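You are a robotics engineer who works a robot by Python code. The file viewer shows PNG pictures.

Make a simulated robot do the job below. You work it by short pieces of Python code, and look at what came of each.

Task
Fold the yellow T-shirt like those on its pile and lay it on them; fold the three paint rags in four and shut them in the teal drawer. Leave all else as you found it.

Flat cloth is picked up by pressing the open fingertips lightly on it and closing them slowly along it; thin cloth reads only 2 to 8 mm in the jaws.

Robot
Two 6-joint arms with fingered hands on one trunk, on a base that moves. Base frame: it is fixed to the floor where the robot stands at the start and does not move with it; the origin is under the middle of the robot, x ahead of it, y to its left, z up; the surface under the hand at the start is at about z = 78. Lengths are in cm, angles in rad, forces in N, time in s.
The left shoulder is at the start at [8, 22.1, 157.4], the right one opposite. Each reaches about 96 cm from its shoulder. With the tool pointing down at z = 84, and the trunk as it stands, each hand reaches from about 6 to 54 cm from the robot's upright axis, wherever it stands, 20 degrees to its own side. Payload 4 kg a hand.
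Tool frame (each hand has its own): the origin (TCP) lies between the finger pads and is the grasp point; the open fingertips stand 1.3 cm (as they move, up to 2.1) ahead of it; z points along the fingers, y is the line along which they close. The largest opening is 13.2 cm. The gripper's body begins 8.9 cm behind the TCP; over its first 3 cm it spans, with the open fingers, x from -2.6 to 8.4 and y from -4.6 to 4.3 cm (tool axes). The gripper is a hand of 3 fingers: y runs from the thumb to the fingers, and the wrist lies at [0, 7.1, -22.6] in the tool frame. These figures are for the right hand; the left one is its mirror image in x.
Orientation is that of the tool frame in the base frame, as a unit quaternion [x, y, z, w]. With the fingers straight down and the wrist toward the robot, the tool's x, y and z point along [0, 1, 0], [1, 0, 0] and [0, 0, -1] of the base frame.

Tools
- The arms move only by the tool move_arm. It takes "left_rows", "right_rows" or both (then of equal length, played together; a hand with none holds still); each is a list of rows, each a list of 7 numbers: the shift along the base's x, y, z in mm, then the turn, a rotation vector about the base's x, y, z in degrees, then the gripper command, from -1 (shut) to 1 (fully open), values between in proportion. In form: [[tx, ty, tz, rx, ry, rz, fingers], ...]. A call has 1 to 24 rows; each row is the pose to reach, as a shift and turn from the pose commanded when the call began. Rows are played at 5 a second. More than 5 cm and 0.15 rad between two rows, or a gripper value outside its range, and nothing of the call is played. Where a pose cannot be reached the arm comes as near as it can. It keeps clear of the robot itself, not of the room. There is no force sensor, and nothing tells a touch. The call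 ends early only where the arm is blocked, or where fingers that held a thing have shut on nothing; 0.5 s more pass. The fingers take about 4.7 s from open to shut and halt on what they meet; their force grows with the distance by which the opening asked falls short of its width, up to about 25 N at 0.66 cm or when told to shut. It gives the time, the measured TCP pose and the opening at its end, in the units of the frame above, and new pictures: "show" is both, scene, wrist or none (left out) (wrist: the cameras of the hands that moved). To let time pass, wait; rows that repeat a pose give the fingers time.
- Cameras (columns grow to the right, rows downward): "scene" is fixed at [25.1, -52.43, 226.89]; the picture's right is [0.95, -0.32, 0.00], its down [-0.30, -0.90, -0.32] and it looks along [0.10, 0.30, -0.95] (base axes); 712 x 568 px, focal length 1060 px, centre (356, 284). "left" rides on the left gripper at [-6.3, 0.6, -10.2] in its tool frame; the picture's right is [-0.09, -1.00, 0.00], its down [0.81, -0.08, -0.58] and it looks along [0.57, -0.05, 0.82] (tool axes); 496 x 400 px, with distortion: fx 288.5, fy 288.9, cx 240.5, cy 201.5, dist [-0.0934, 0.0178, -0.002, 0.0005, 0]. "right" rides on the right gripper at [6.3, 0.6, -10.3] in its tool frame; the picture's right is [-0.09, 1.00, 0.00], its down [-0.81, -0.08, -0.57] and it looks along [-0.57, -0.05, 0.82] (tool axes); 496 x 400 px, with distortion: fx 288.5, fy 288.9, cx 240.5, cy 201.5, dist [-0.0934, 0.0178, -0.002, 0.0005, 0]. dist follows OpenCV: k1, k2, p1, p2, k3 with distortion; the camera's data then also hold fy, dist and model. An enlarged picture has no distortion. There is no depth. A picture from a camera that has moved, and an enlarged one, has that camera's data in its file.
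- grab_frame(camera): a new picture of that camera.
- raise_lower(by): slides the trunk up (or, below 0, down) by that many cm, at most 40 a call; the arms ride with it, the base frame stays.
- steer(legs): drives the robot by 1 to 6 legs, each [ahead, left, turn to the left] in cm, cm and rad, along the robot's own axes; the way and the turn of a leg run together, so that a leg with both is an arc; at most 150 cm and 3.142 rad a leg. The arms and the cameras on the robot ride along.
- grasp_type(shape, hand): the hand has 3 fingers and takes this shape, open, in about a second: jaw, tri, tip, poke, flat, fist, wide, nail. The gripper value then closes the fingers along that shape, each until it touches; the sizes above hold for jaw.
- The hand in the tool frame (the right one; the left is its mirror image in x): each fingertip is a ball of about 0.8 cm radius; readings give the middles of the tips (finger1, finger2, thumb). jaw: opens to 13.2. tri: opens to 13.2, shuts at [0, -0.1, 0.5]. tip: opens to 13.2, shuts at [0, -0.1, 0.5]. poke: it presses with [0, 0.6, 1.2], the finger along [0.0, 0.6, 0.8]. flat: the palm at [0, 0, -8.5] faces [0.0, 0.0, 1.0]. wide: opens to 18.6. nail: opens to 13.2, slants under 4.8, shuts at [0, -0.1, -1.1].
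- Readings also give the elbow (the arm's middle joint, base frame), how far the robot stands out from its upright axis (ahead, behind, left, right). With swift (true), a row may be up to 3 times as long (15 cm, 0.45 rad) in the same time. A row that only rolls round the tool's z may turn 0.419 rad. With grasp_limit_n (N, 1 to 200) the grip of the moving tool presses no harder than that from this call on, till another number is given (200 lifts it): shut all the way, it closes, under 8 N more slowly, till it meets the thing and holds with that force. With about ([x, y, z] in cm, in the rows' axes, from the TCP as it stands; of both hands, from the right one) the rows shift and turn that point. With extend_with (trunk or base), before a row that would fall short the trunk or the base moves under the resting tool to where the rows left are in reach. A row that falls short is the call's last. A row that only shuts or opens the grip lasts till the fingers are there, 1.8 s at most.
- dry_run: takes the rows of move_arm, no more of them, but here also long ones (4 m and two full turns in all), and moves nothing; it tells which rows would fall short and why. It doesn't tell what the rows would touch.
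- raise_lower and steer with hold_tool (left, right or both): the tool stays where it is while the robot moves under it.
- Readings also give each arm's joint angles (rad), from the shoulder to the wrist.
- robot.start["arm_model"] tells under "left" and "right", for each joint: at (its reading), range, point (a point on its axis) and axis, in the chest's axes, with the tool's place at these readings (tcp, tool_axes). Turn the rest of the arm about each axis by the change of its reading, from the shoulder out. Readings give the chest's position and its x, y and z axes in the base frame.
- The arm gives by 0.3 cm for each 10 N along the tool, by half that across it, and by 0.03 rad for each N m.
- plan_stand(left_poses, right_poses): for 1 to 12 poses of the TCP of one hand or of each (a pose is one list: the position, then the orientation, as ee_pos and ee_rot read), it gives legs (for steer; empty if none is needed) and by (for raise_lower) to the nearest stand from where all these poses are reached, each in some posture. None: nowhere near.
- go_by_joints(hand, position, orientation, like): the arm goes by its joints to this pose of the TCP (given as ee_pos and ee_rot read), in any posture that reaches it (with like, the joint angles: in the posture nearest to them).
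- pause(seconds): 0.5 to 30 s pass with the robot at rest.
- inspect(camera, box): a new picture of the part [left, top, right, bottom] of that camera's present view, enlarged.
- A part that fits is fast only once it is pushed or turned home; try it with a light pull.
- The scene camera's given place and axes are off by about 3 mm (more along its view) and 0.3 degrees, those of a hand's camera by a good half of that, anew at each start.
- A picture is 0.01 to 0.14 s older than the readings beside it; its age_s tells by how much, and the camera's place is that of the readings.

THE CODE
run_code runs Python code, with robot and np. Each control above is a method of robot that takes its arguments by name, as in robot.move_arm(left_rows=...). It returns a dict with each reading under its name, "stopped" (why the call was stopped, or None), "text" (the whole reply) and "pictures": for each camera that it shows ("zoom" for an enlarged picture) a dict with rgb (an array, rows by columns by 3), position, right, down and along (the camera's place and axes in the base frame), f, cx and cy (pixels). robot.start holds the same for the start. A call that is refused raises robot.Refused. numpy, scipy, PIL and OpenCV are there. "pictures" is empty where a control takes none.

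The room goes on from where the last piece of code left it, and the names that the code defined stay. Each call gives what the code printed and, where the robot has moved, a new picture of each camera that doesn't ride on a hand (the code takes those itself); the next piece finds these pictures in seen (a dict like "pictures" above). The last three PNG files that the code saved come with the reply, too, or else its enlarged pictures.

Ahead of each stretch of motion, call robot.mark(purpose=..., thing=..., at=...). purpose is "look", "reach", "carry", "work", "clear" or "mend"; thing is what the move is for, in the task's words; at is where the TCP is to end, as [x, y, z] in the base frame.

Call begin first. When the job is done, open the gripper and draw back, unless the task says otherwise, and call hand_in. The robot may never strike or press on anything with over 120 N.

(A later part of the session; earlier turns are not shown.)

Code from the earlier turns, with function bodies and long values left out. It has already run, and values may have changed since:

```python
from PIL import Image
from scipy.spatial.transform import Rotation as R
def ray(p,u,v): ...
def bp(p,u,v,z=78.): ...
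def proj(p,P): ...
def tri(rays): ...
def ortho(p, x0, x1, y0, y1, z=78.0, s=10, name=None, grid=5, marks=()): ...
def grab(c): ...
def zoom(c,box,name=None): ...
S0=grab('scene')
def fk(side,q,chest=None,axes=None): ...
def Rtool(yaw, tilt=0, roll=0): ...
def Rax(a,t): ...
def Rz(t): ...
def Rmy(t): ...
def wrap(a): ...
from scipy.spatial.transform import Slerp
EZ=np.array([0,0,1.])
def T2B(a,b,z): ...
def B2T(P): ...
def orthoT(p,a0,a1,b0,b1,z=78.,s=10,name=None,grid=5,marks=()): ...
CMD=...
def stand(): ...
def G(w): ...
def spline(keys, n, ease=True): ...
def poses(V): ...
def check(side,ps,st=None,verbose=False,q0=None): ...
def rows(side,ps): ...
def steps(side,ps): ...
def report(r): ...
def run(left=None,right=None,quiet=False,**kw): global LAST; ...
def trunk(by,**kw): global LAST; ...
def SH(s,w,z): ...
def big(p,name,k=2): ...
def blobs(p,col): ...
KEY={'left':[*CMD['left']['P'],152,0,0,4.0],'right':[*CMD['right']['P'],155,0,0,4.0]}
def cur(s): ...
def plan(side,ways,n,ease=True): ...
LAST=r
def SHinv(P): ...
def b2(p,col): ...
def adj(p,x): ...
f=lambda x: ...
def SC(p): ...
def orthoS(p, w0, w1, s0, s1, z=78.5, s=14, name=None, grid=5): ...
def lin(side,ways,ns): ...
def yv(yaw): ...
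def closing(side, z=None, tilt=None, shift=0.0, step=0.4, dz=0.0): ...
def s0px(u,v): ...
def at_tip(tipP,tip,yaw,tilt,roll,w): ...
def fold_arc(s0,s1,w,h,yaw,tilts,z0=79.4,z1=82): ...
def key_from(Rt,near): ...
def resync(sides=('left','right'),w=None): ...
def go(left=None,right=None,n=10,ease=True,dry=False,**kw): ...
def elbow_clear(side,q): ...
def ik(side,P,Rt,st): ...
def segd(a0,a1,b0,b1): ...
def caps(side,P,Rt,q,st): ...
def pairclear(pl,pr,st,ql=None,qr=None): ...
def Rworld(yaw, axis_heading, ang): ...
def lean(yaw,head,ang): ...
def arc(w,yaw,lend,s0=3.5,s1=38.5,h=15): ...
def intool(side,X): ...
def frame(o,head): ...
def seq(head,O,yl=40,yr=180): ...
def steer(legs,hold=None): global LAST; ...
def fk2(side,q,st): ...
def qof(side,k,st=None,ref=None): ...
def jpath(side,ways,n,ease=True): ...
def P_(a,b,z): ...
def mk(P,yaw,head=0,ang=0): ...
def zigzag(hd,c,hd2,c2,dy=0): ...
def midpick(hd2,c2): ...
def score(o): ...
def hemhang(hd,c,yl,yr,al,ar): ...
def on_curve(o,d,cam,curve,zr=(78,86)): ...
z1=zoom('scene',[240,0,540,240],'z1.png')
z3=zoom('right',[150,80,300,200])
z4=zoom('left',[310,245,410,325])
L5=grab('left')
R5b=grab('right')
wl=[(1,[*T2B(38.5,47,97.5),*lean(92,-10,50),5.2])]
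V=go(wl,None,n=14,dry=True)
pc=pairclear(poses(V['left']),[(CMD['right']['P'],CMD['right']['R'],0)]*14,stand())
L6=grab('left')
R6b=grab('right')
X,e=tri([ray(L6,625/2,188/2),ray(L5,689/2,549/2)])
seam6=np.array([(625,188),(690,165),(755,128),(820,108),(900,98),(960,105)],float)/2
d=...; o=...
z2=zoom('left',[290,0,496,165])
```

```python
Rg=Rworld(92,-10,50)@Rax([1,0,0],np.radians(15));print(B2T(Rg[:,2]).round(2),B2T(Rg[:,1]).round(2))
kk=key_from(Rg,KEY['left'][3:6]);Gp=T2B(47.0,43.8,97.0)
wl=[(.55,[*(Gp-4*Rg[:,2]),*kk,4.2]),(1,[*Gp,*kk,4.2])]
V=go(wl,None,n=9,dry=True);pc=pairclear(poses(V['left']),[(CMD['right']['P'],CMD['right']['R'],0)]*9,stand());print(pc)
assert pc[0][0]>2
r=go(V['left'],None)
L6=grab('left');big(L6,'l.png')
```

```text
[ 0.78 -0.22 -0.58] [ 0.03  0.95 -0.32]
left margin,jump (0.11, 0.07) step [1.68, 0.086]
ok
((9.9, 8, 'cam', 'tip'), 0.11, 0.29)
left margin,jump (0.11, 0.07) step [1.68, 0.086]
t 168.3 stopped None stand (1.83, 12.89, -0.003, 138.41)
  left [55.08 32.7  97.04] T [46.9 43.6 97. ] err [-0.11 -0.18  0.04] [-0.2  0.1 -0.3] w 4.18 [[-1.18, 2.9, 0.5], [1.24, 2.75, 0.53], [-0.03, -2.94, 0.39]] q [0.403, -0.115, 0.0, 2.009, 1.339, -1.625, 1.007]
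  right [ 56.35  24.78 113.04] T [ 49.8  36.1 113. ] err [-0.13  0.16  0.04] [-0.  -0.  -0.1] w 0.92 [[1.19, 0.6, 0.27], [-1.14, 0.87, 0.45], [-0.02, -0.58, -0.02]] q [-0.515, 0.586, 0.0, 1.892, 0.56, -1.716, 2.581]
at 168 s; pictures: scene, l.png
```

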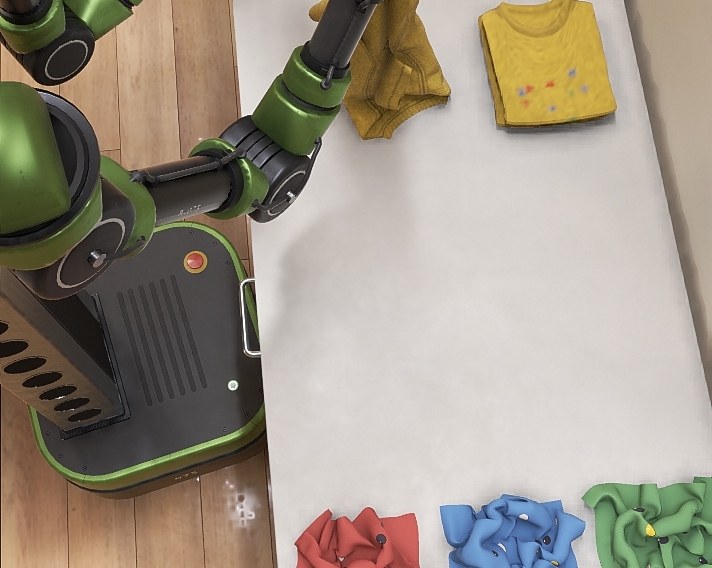

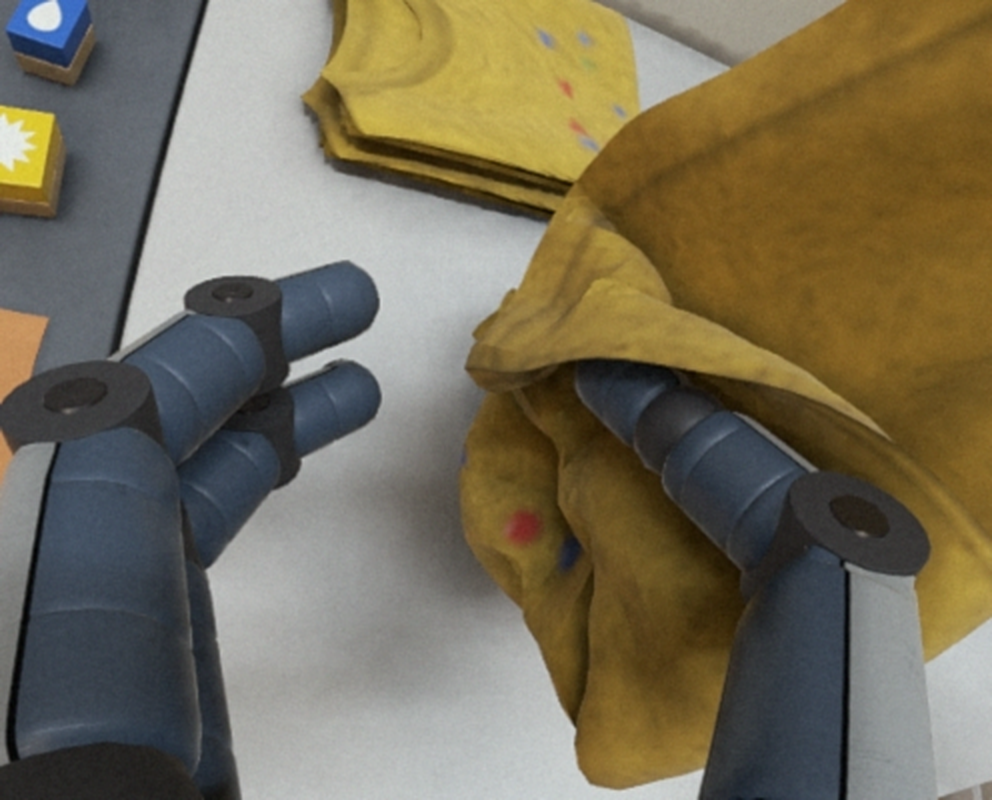

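```python
k=cur('left');Rg=CMD['left']['R'];P0=CMD['left']['P']
Vl=lin('left',[[*(P0+Rg@[.2,-.8,.9]),*k[3:6],0]]*2,[8,1])
r=go(Vl,None)
L6=grab('left');big(L6,'l.png');R6b=grab('right');big(R6b,'r.png')
```

```text
left margin,jump (0.39, 0.01) step [0.15, 0.0]
t 171.2 stopped None stand (1.83, 12.89, -0.003, 138.41)
  left [55.43 31.59 96.64] T [47.5 42.6 96.6] err [-0.09 -0.19  0.06] [-0.1  0.1 -0.3] w 0.0 [[-1.19, 0.59, 0.65], [1.23, 0.22, 0.63], [0.0, -0.61, 0.57]] q [0.368, -0.12, 0.0, 2.002, 1.326, -1.59, 1.004]
  right [ 56.35  24.78 113.04] T [ 49.8  36.1 113. ] err [-0.13  0.16  0.04] [-0.  -0.  -0.1] w 0.92 [[1.19, 0.6, 0.27], [-1.14, 0.87, 0.45], [-0.02, -0.58, -0.02]] q [-0.515, 0.586, 0.0, 1.892, 0.56, -1.716, 2.581]
at 172 s; pictures: scene, l.png, r.png
```

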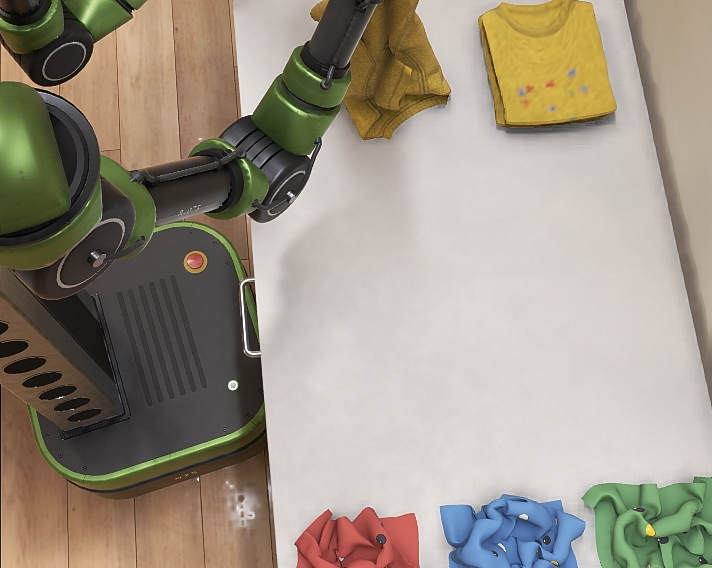

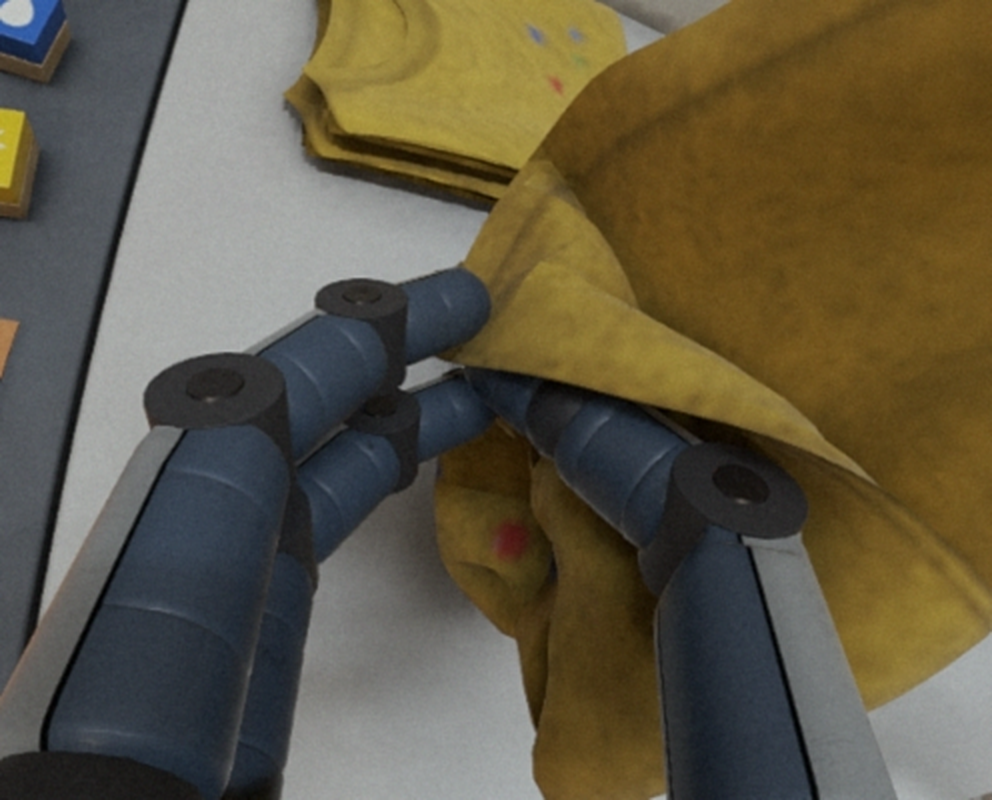

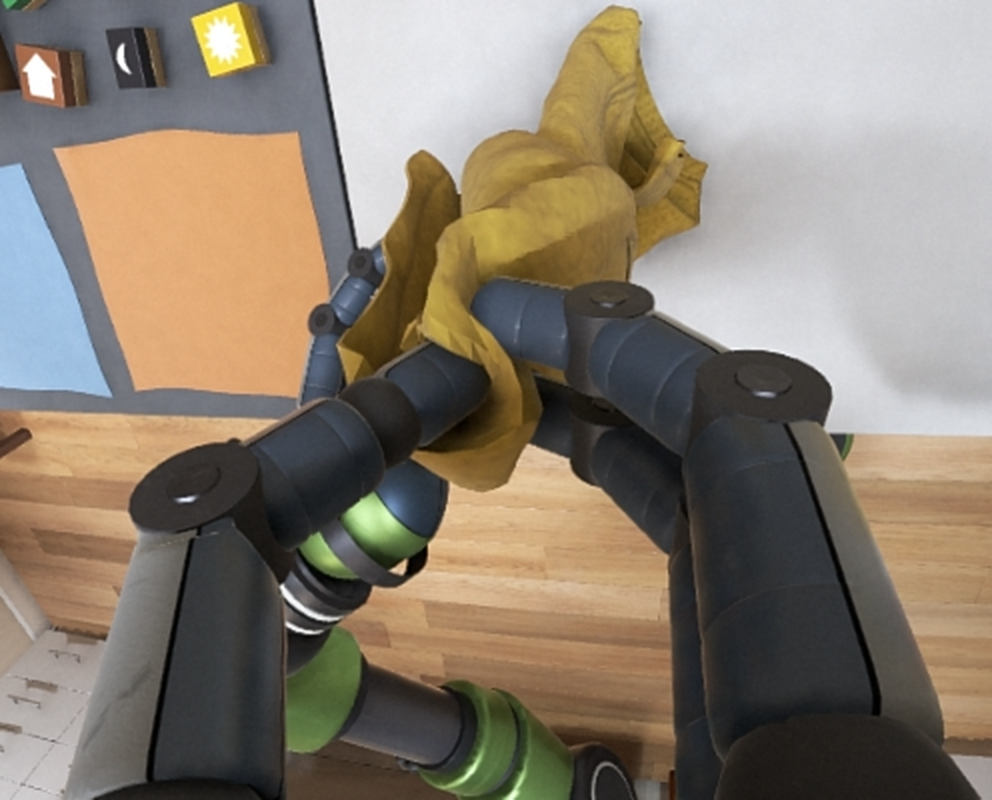

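```python
def Rpoint(hz,ang,rho):return Rworld(hz+90,hz,ang)@Rax([0,0,1],np.radians(rho))
print(Rpoint(0,50,90)[:,1].round(2))
def hemhang2(hd,c,hz,al,rho,yr,ar):
    u=yv(hd);v=yv(hd+90);C=T2B(*c,0);L=[];Rr=[]
    for (d,z),a1,a2 in zip(((40,124),(27,109),(13,94.5),(1,81.5)),al,ar):
        L.append((C+d*u+14.5*v+z*EZ,Rpoint(hz,a1,rho),0));Rr.append(mk(C+(d+3)*u-14.5*v+z*EZ,hd+yr,hd,a2))
    return L,Rr
res=[]
for a_ in(-8,-2):
  for b_ in(-24,-16):
   for h_ in(10,22):
      st=(*T2B(a_,b_,0)[:2],np.radians(h_),156)
      for hz in(-25,0,25):
       for rho in(120,150,180):
        for al in((75,65,50,35),(80,70,60,50)):
         o=pairclear(*hemhang2(62,(46,-20),hz,al,rho,-165,(45,40,35,30)),st)
         res.append((score(o),(a_,b_,h_,hz,rho,al),o))
res.sort(key=lambda x:-x[0])
for rho in(120,150,180):
    for x in [x for x in res if x[1][4]==rho][:4]:print(x)
```

```text
[0.64 0.   0.77]
(0.22, (-2, -24, 22, -25, 120, (75, 65, 50, 35)), ((17.8, 3, 'wr', 'up'), 0.43, 0.22))
(0.22, (-2, -24, 22, -25, 120, (80, 70, 60, 50)), ((21.4, 2, 'wr', 'up'), 0.39, 0.22))
(0.22, (-2, -24, 22, 0, 120, (75, 65, 50, 35)), ((13.6, 2, 'wr', 'up'), 0.41, 0.22))
(0.22, (-2, -24, 22, 0, 120, (80, 70, 60, 50)), ((15.2, 2, 'wr', 'up'), 0.42, 0.22))
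(0.22, (-2, -24, 22, -25, 150, (75, 65, 50, 35)), ((18.1, 3, 'wr', 'up'), 0.38, 0.22))
(0.22, (-2, -24, 22, -25, 150, (80, 70, 60, 50)), ((21.9, 2, 'wr', 'up'), 0.36, 0.22))
(0.22, (-2, -24, 22, 0, 150, (75, 65, 50, 35)), ((12.8, 2, 'wr', 'up'), 0.42, 0.22))
(0.22, (-2, -24, 22, 0, 150, (80, 70, 60, 50)), ((14.6, 2, 'wr', 'up'), 0.43, 0.22))
(0.22, (-2, -24, 22, -25, 180, (75, 65, 50, 35)), ((19.8, 3, 'wr', 'up'), 0.35, 0.22))
(0.22, (-2, -24, 22, -25, 180, (80, 70, 60, 50)), ((22.7, 2, 'wr', 'up'), 0.34, 0.22))
(0.22, (-2, -24, 22, 0, 180, (75, 65, 50, 35)), ((13.2, 2, 'wr', 'up'), 0.44, 0.22))
(0.22, (-2, -24, 22, 0, 180, (80, 70, 60, 50)), ((14.7, 2, 'wr', 'up'), 0.4, 0.22))
at 172 s; pictures: none, as the robot has not moved
```

```python
def kR(P,Rt,w=0,near=(0,0,0)):return [*P,*key_from(Rt,near),w]
def rpath(side,ways,n,ease=True):
    # ways: (t,P,R,w); slerp between orientations, spline between places
    k0=cur(side);ts=[0]+[w[0] for w in ways]
    Pw=spline([(0,[*k0[:3],k0[6],0])]+[(w[0],[*w[1],w[3],w[0]]) for w in ways],n,ease)
    sl=Slerp(ts,R.from_matrix([CMD[side]['R']]+[w[2] for w in ways]));near=k0[3:6];V=[]
    for p in Pw:
        near=key_from(sl(np.clip(p[4],0,ts[-1])).as_matrix(),near);V.append([*p[:3],*near,p[3]])
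    return np.array(V)
Vl=rpath('left',[(.33,T2B(45,43,103),Rpoint(-15,66,45),0),(.66,T2B(43,38,108),Rpoint(-10,72,105),0),(1,T2B(41.5,31.5,110),Rpoint(-10,70,165),0)],26)
Vr=rpath('right',[(.4,T2B(56,31,112.5),Rworld(-103,55,20),0),(1,T2B(66.5,18.5,110),Rworld(-103,62,38),0)],26)
V=go(Vl,Vr,dry=True);print(pairclear(poses(Vl),poses(Vr),stand()),np.linalg.norm(Vl[:,:3]-Vr[:,:3],axis=1).round(0))
```

```text
left margin,jump (-0.03, 0.13) step [1.05, 0.14]
right margin,jump (0.29, 0.04) step [1.32, 0.022]
left hand would fall short: row 16, 17, 18, 19, 20, 21, 22 (row 16: joint 3 at its end (1 is at the shoulder); short by 0.9 cm and 0.105 rad; another posture of the arm reaches the last pose; with extend_with the robot looks for a place from which the rows are in reach)
left fingertips at the last pose, as now bent (base frame): [[47.7, 21.6, 108.9], [48.3, 23.1, 110.8], [47.9, 22.9, 109.7]]
right fingertips at the last pose, as now bent (base frame): [[69.4, 4.6, 109.9], [67.1, 5.2, 109.3], [68.3, 5.9, 110.7]]
NOT OK
((8.8, 1, 'cam', 'tip'), -0.03, 0.29) [18. 18. 17. 17. 17. 17. 17. 17. 18. 18. 18. 19. 19. 20. 20. 21. 21. 22.
 23. 24. 25. 25. 26. 27. 28. 28.]
at 172 s; pictures: scene
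```

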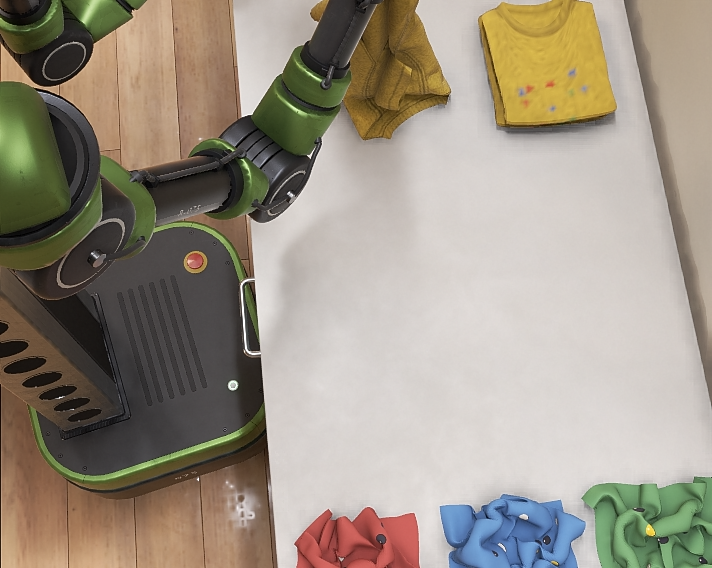

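```python
import inspect as _i
ps=grab('scene'); pl=grab('left'); pr=grab('right')
big(ps,'s.png'); big(pl,'l.png'); big(pr,'r.png')
print(LAST['text'][:3000] if isinstance(LAST,dict) and 'text' in LAST else LAST)
print(KEY, CMD)
```

```text
time_s: 171.2
left_ee_pos: [55.43, 31.59, 96.64]
left_ee_rot: [0.04, 0.888, -0.2, 0.412]
left_gripper_width: 0.0
left_shape: jaw
left_fingertips: [[-1.19, 0.59, 0.65], [1.23, 0.22, 0.63], [0.0, -0.61, 0.57]]
left_joint angles: [0.368, -0.12, 0.0, 2.002, 1.326, -1.59, 1.004]
left_elbow: [9.2, 34.7, 100.7]
right_ee_pos: [56.35, 24.78, 113.04]
right_ee_rot: [0.988, -0.113, 0.058, -0.087]
right_gripper_width: 0.92
right_shape: jaw
right_fingertips: [[1.19, 0.6, 0.27], [-1.14, 0.87, 0.45], [-0.02, -0.58, -0.02]]
right_joint angles: [-0.515, 0.586, 0.0, 1.892, 0.56, -1.716, 2.581]
right_elbow: [30.6, 2.5, 109.3]
left joints allow a turn about the tool's z of: [4.189, -1.571]
trunk travel left (down, up): [-63.7, 20.3]
robot x, y, heading: [1.83, 12.89, -0.003]
stands out: [62.0, 29.0, 40.0, 32.0]
chest position: [2.1, 13.05, 138.41]
chest axes: [[1.0, -0.0032, -0.0022], [0.0032, 1.0, -0.0009], [0.0022, 0.0009, 1.0]]
{'left': [np.float64(55.524683472137134), np.float64(31.77924305410602), np.float64(96.58460889187846), np.float64(75.81239478464337), np.float64(-18.675521941667334), np.float64(-52.27440825453586), np.float64(0.0)], 'right': [np.float64(56.47848738669879), np.float64(24.620732371530018), np.float64(113.0), np.float64(-102.4846074287004), np.float64(-10.675747524863027), np.float64(5.511899286258041), np.float64(0.0)]} {'left': {'P': array([55.52468347, 31.77924305, 96.58460889]), 'R': array([[-0.65529265,  0.23219257,  0.71880327],
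       [-0.09557329,  0.91845155, -0.38381309],
       [-0.74930453, -0.32020829, -0.57966315]]), 'g': -1.0}, 'right': {'P': array([ 56.47848739,  24.62073237, 113.        ]), 'R': array([[ 0.96799311, -0.21243557,  0.13364306],
       [-0.23255081, -0.9594547 ,  0.1592696 ],
       [ 0.09438993, -0.18525067, -0.9781476 ]]), 'g': -1.0}}
at 172 s; pictures: s.png, l.png, r.png
```

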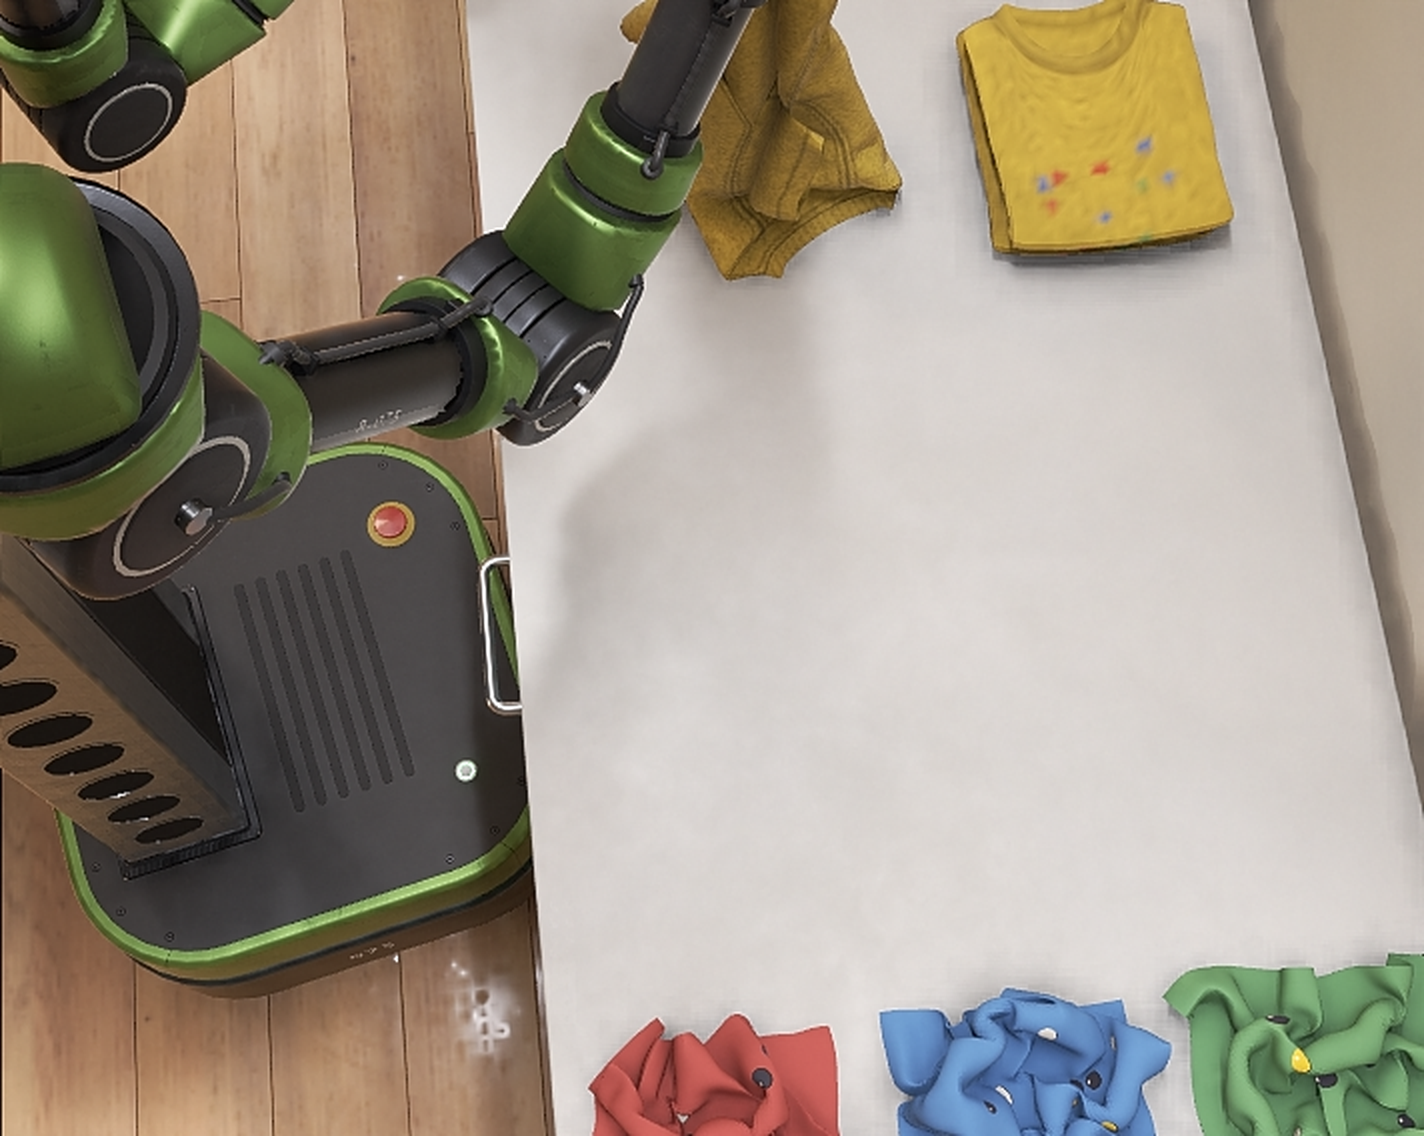

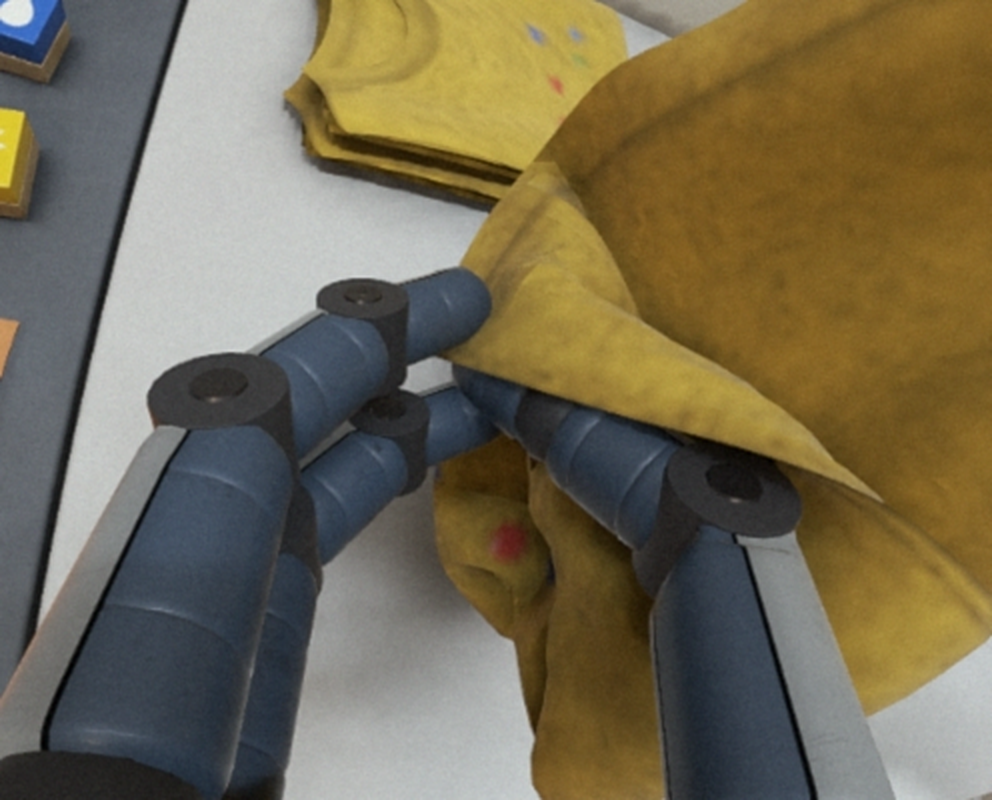

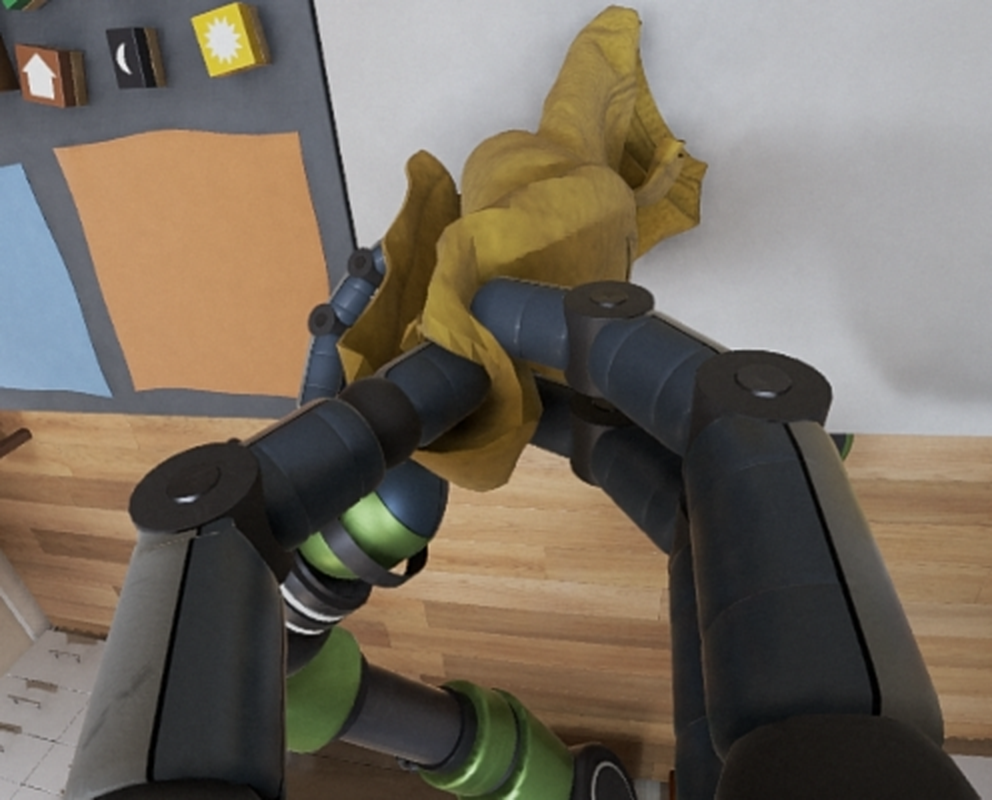

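```python
def trial(wl,wr,n):
    VL=rpath('left',wl,n);VR=rpath('right',wr,n)
    pl_,pr_=poses(VL),poses(VR)
    d=np.linalg.norm(VL[:,:3]-VR[:,:3],axis=1)
    return VL,VR,(check('left',pl_)[:2],check('right',pr_)[:2],steps('left',pl_),steps('right',pr_),d.max().round(1),d[-1].round(1),pairclear(pl_,pr_,stand()))
for zl,al in((105,45),(106,46),(104,44)):
  for ang in(70,60):
    wl=[(.3,T2B(47,43,100),Rpoint(-18,60,40),0),(.62,T2B(al+.5,38,103),Rpoint(-12,ang-2,103),0),(1,T2B(al,30,zl),Rpoint(-12,ang,165),0)]
    wr=[(.5,T2B(58,25,110),Rworld(-103,56,25),0),(1,T2B(al+23.5,14.5,zl+1),Rworld(-103,62,38),0)]
    print(zl,al,ang,trial(wl,wr,26)[2])
```

```text
105 45 70 ((0.13, 0.12), (0.29, 0.05), (np.float64(0.98), 0.142), (np.float64(1.34), 0.019), np.float64(28.2), np.float64(28.2), ((9.0, 1, 'cam', 'tip'), 0.13, 0.29))
105 45 60 ((0.02, 0.13), (0.29, 0.05), (np.float64(0.98), 0.142), (np.float64(1.34), 0.019), np.float64(28.2), np.float64(28.2), ((9.0, 1, 'cam', 'tip'), 0.02, 0.29))
106 46 70 ((0.15, 0.12), (0.29, 0.05), (np.float64(1.01), 0.142), (np.float64(1.4), 0.019), np.float64(28.2), np.float64(28.2), ((8.9, 0, 'cam', 'tip'), 0.15, 0.29))
106 46 60 ((0.03, 0.13), (0.29, 0.05), (np.float64(1.01), 0.142), (np.float64(1.4), 0.019), np.float64(28.2), np.float64(28.2), ((8.9, 0, 'cam', 'tip'), 0.03, 0.29))
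104 44 70 ((0.1, 0.12), (0.29, 0.04), (np.float64(1.01), 0.142), (np.float64(1.3), 0.019), np.float64(28.2), np.float64(28.2), ((9.0, 1, 'cam', 'tip'), 0.1, 0.29))
104 44 60 ((0.02, 0.13), (0.29, 0.04), (np.float64(1.01), 0.142), (np.float64(1.3), 0.019), np.float64(28.2), np.float64(28.2), ((9.0, 1, 'cam', 'tip'), 0.02, 0.29))
at 172 s; pictures: none, as the robot has not moved
```

```python
zl,al,ang=106,45,70
wl=[(.3,T2B(47,43,100),Rpoint(-18,60,38),0),(.62,T2B(al+.5,38,103),Rpoint(-12,ang-2,98),0),(1,T2B(al,30,zl),Rpoint(-12,ang,155),0)]
wr=[(.5,T2B(58,25,110),Rworld(-103,56,25),0),(1,T2B(al+22.5,15,zl+1),Rworld(-103,62,38),0)]
VL,VR,o=trial(wl,wr,24);print(o)
assert o[2][1]<.149
robot.mark(purpose='mend',thing='yellow T-shirt',at=[float(x) for x in VL[-1][:3]])
r=go(VL,VR)
ps=grab('scene'); pl=grab('left'); pr=grab('right')
big(ps,'s.png'); big(pl,'l.png'); big(pr,'r.png')
```

```text
((0.12, 0.13), (0.29, 0.04), (np.float64(1.1), 0.149), (np.float64(1.3), 0.021), np.float64(27.1), np.float64(27.1), ((9.0, 0, 'cam', 'tip'), 0.12, 0.29))
Traceback (most recent call last):
  File "code94", line 5, in <module>
    assert o[2][1]<.149
           ^^^^^^^^^^^^
AssertionError
at 172 s; pictures: none, as the robot has not moved
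```

```python
wl=[(.3,T2B(47,43,100),Rpoint(-18,60,36),0),(.62,T2B(al+.5,38,103),Rpoint(-12,ang-2,94),0),(1,T2B(al,30,zl),Rpoint(-12,ang,150),0)]
VL,VR,o=trial(wl,wr,24);print(o)
assert o[2][1]<.149
robot.mark(purpose='mend',thing='yellow T-shirt',at=[float(x) for x in VL[-1][:3]])
r=go(VL,VR)
ps=grab('scene'); pl=grab('left'); pr=grab('right')
big(ps,'s.png'); big(pl,'l.png'); big(pr,'r.png')
```

```text
((0.11, 0.12), (0.29, 0.04), (np.float64(1.1), 0.144), (np.float64(1.3), 0.021), np.float64(27.1), np.float64(27.1), ((9.0, 0, 'cam', 'tip'), 0.11, 0.29))
left margin,jump (0.11, 0.12) step [1.1, 0.144]
right margin,jump (0.29, 0.04) step [1.3, 0.021]
t 177.9 stopped None stand (1.83, 12.89, -0.003, 138.41)
  left [ 50.21  19.65 106.02] T [ 44.9  29.8 106. ] err [-0.11 -0.16  0.02] [ 0.1 -0.2  0.2] w 0.0 [[-1.19, 0.59, 0.65], [1.25, -0.11, 0.34], [-0.05, -0.26, 0.29]] q [-0.728, -0.223, 0.0, 2.389, -0.92, -1.679, -0.482]
  right [ 69.04   0.56 107.03] T [ 67.4  15.1 107. ] err [-0.11  0.16  0.03] [-0.2  0.3 -0. ] w 0.88 [[1.19, 0.6, 0.27], [-1.14, 0.87, 0.45], [-0.02, -0.58, -0.02]] q [0.152, 0.485, 0.0, 1.611, 1.293, -1.548, 1.955]
at 178 s; pictures: scene, s.png, l.png, r.png
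```

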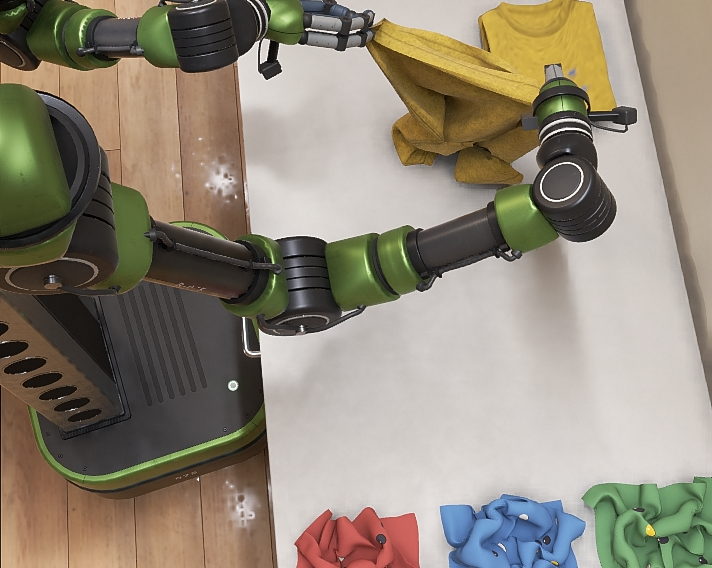

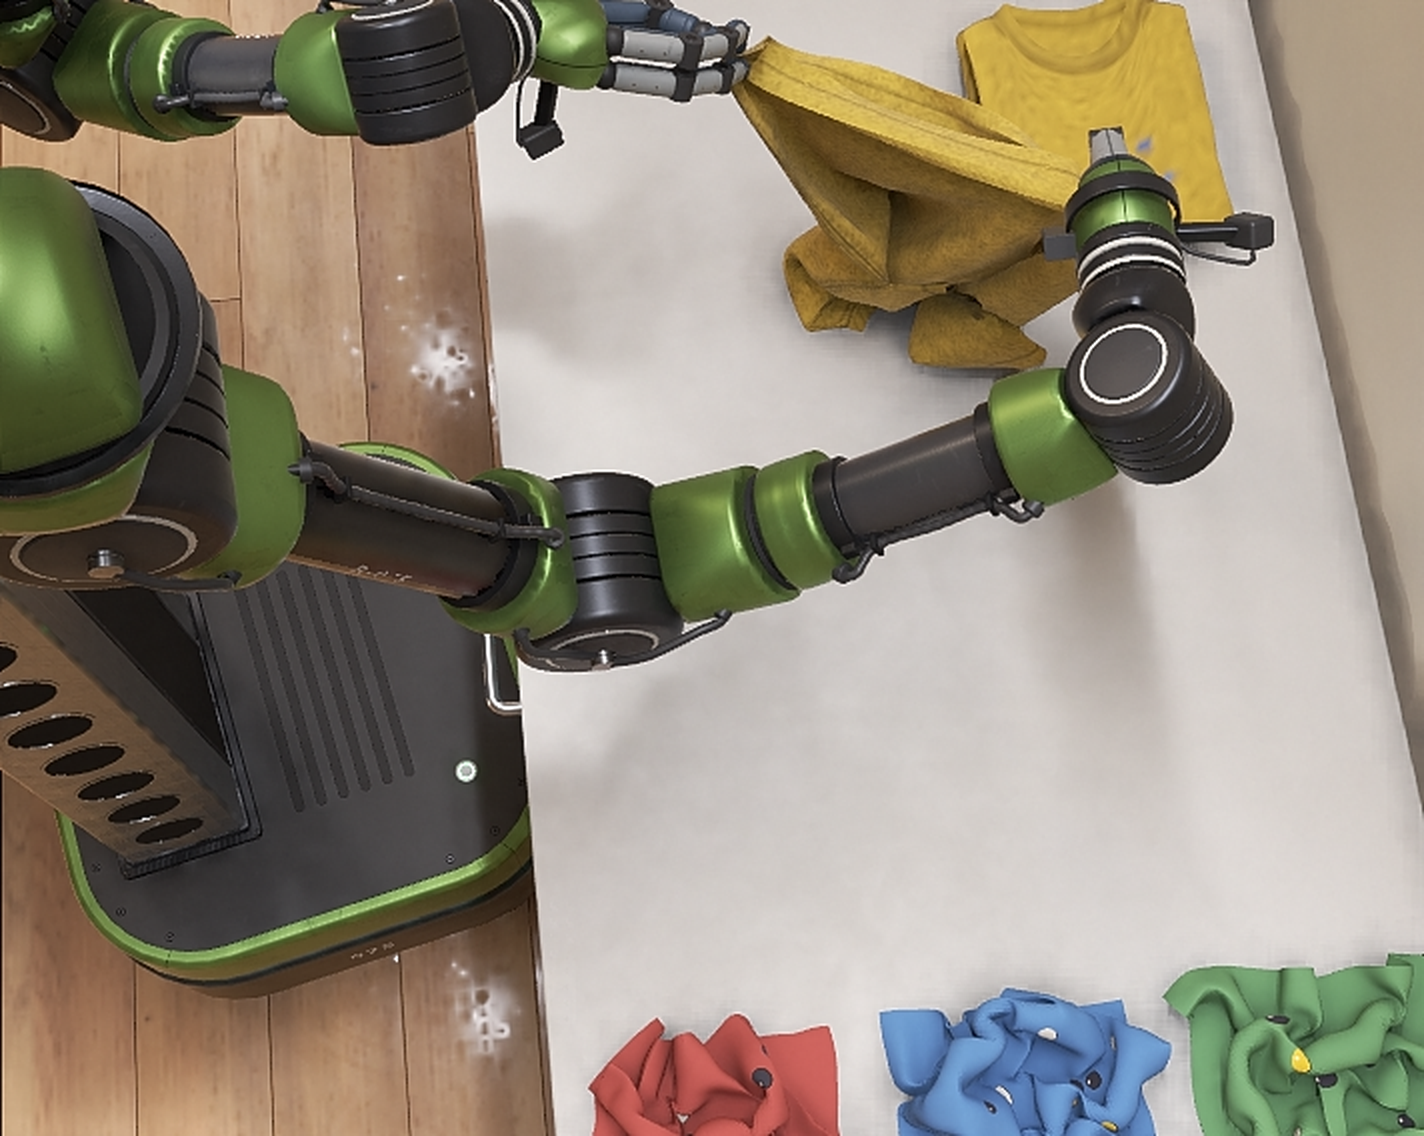

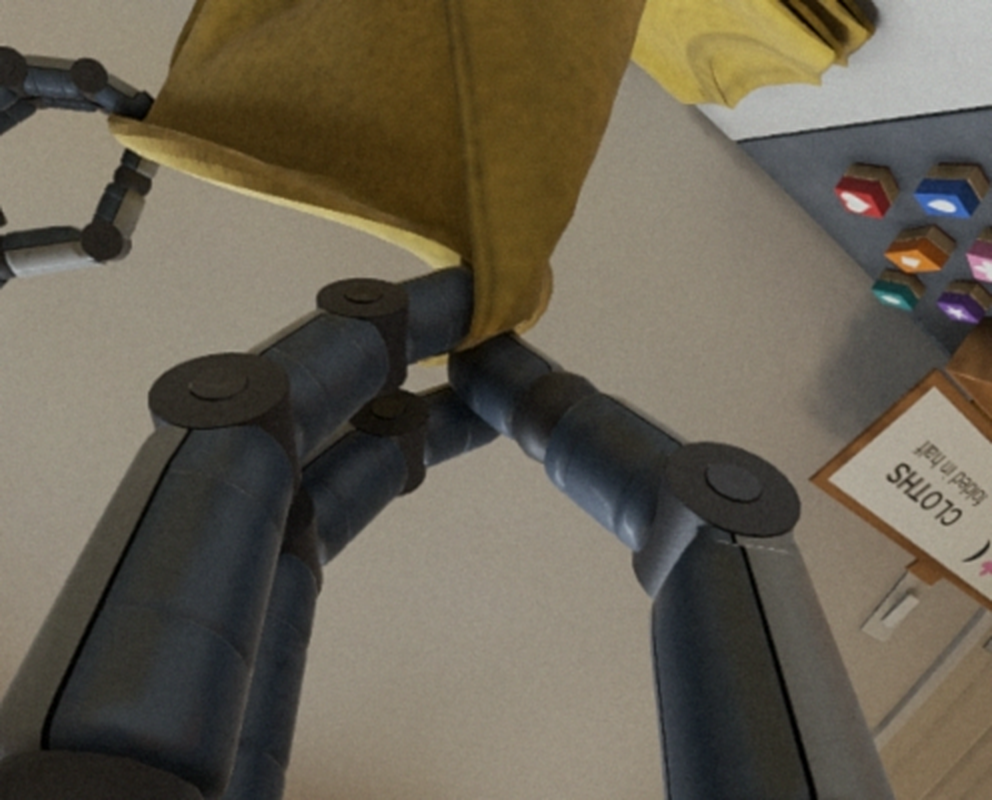

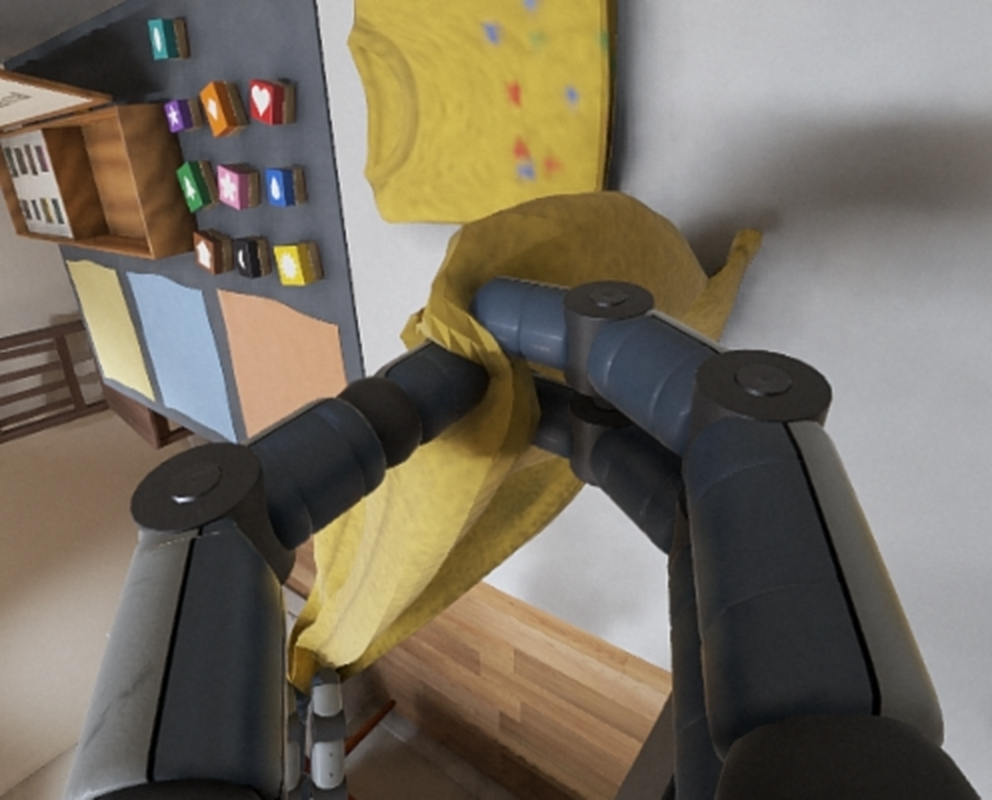

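```python
robot.mark(purpose='mend',thing='yellow T-shirt',at=[50.3,19.8,125.5])
r=trunk(19.5)
ps=grab('scene'); pl=grab('left'); pr=grab('right')
big(ps,'s.png'); big(pl,'l.png'); big(pr,'r.png')
```

```text
t 180.7 stopped None stand (1.83, 12.89, -0.003, 157.88)
  left [ 50.27  19.61 125.42] T [ 45.   29.8 125.4] err [-0.05 -0.2  -0.08] [ 0.2 -0.2  0.2] w 0.0 [[-1.19, 0.59, 0.65], [1.25, -0.11, 0.34], [-0.05, -0.26, 0.29]] q [-0.728, -0.222, 0.0, 2.386, -0.92, -1.677, -0.482]
  right [ 68.98   0.5  126.5 ] T [ 67.3  15.1 126.5] err [-0.17  0.1   0.  ] [-0.1  0.4  0.1] w 0.88 [[1.19, 0.6, 0.27], [-1.14, 0.87, 0.45], [-0.02, -0.58, -0.02]] q [0.154, 0.483, 0.0, 1.611, 1.295, -1.55, 1.957]
at 181 s; pictures: scene, s.png, l.png, r.png
```

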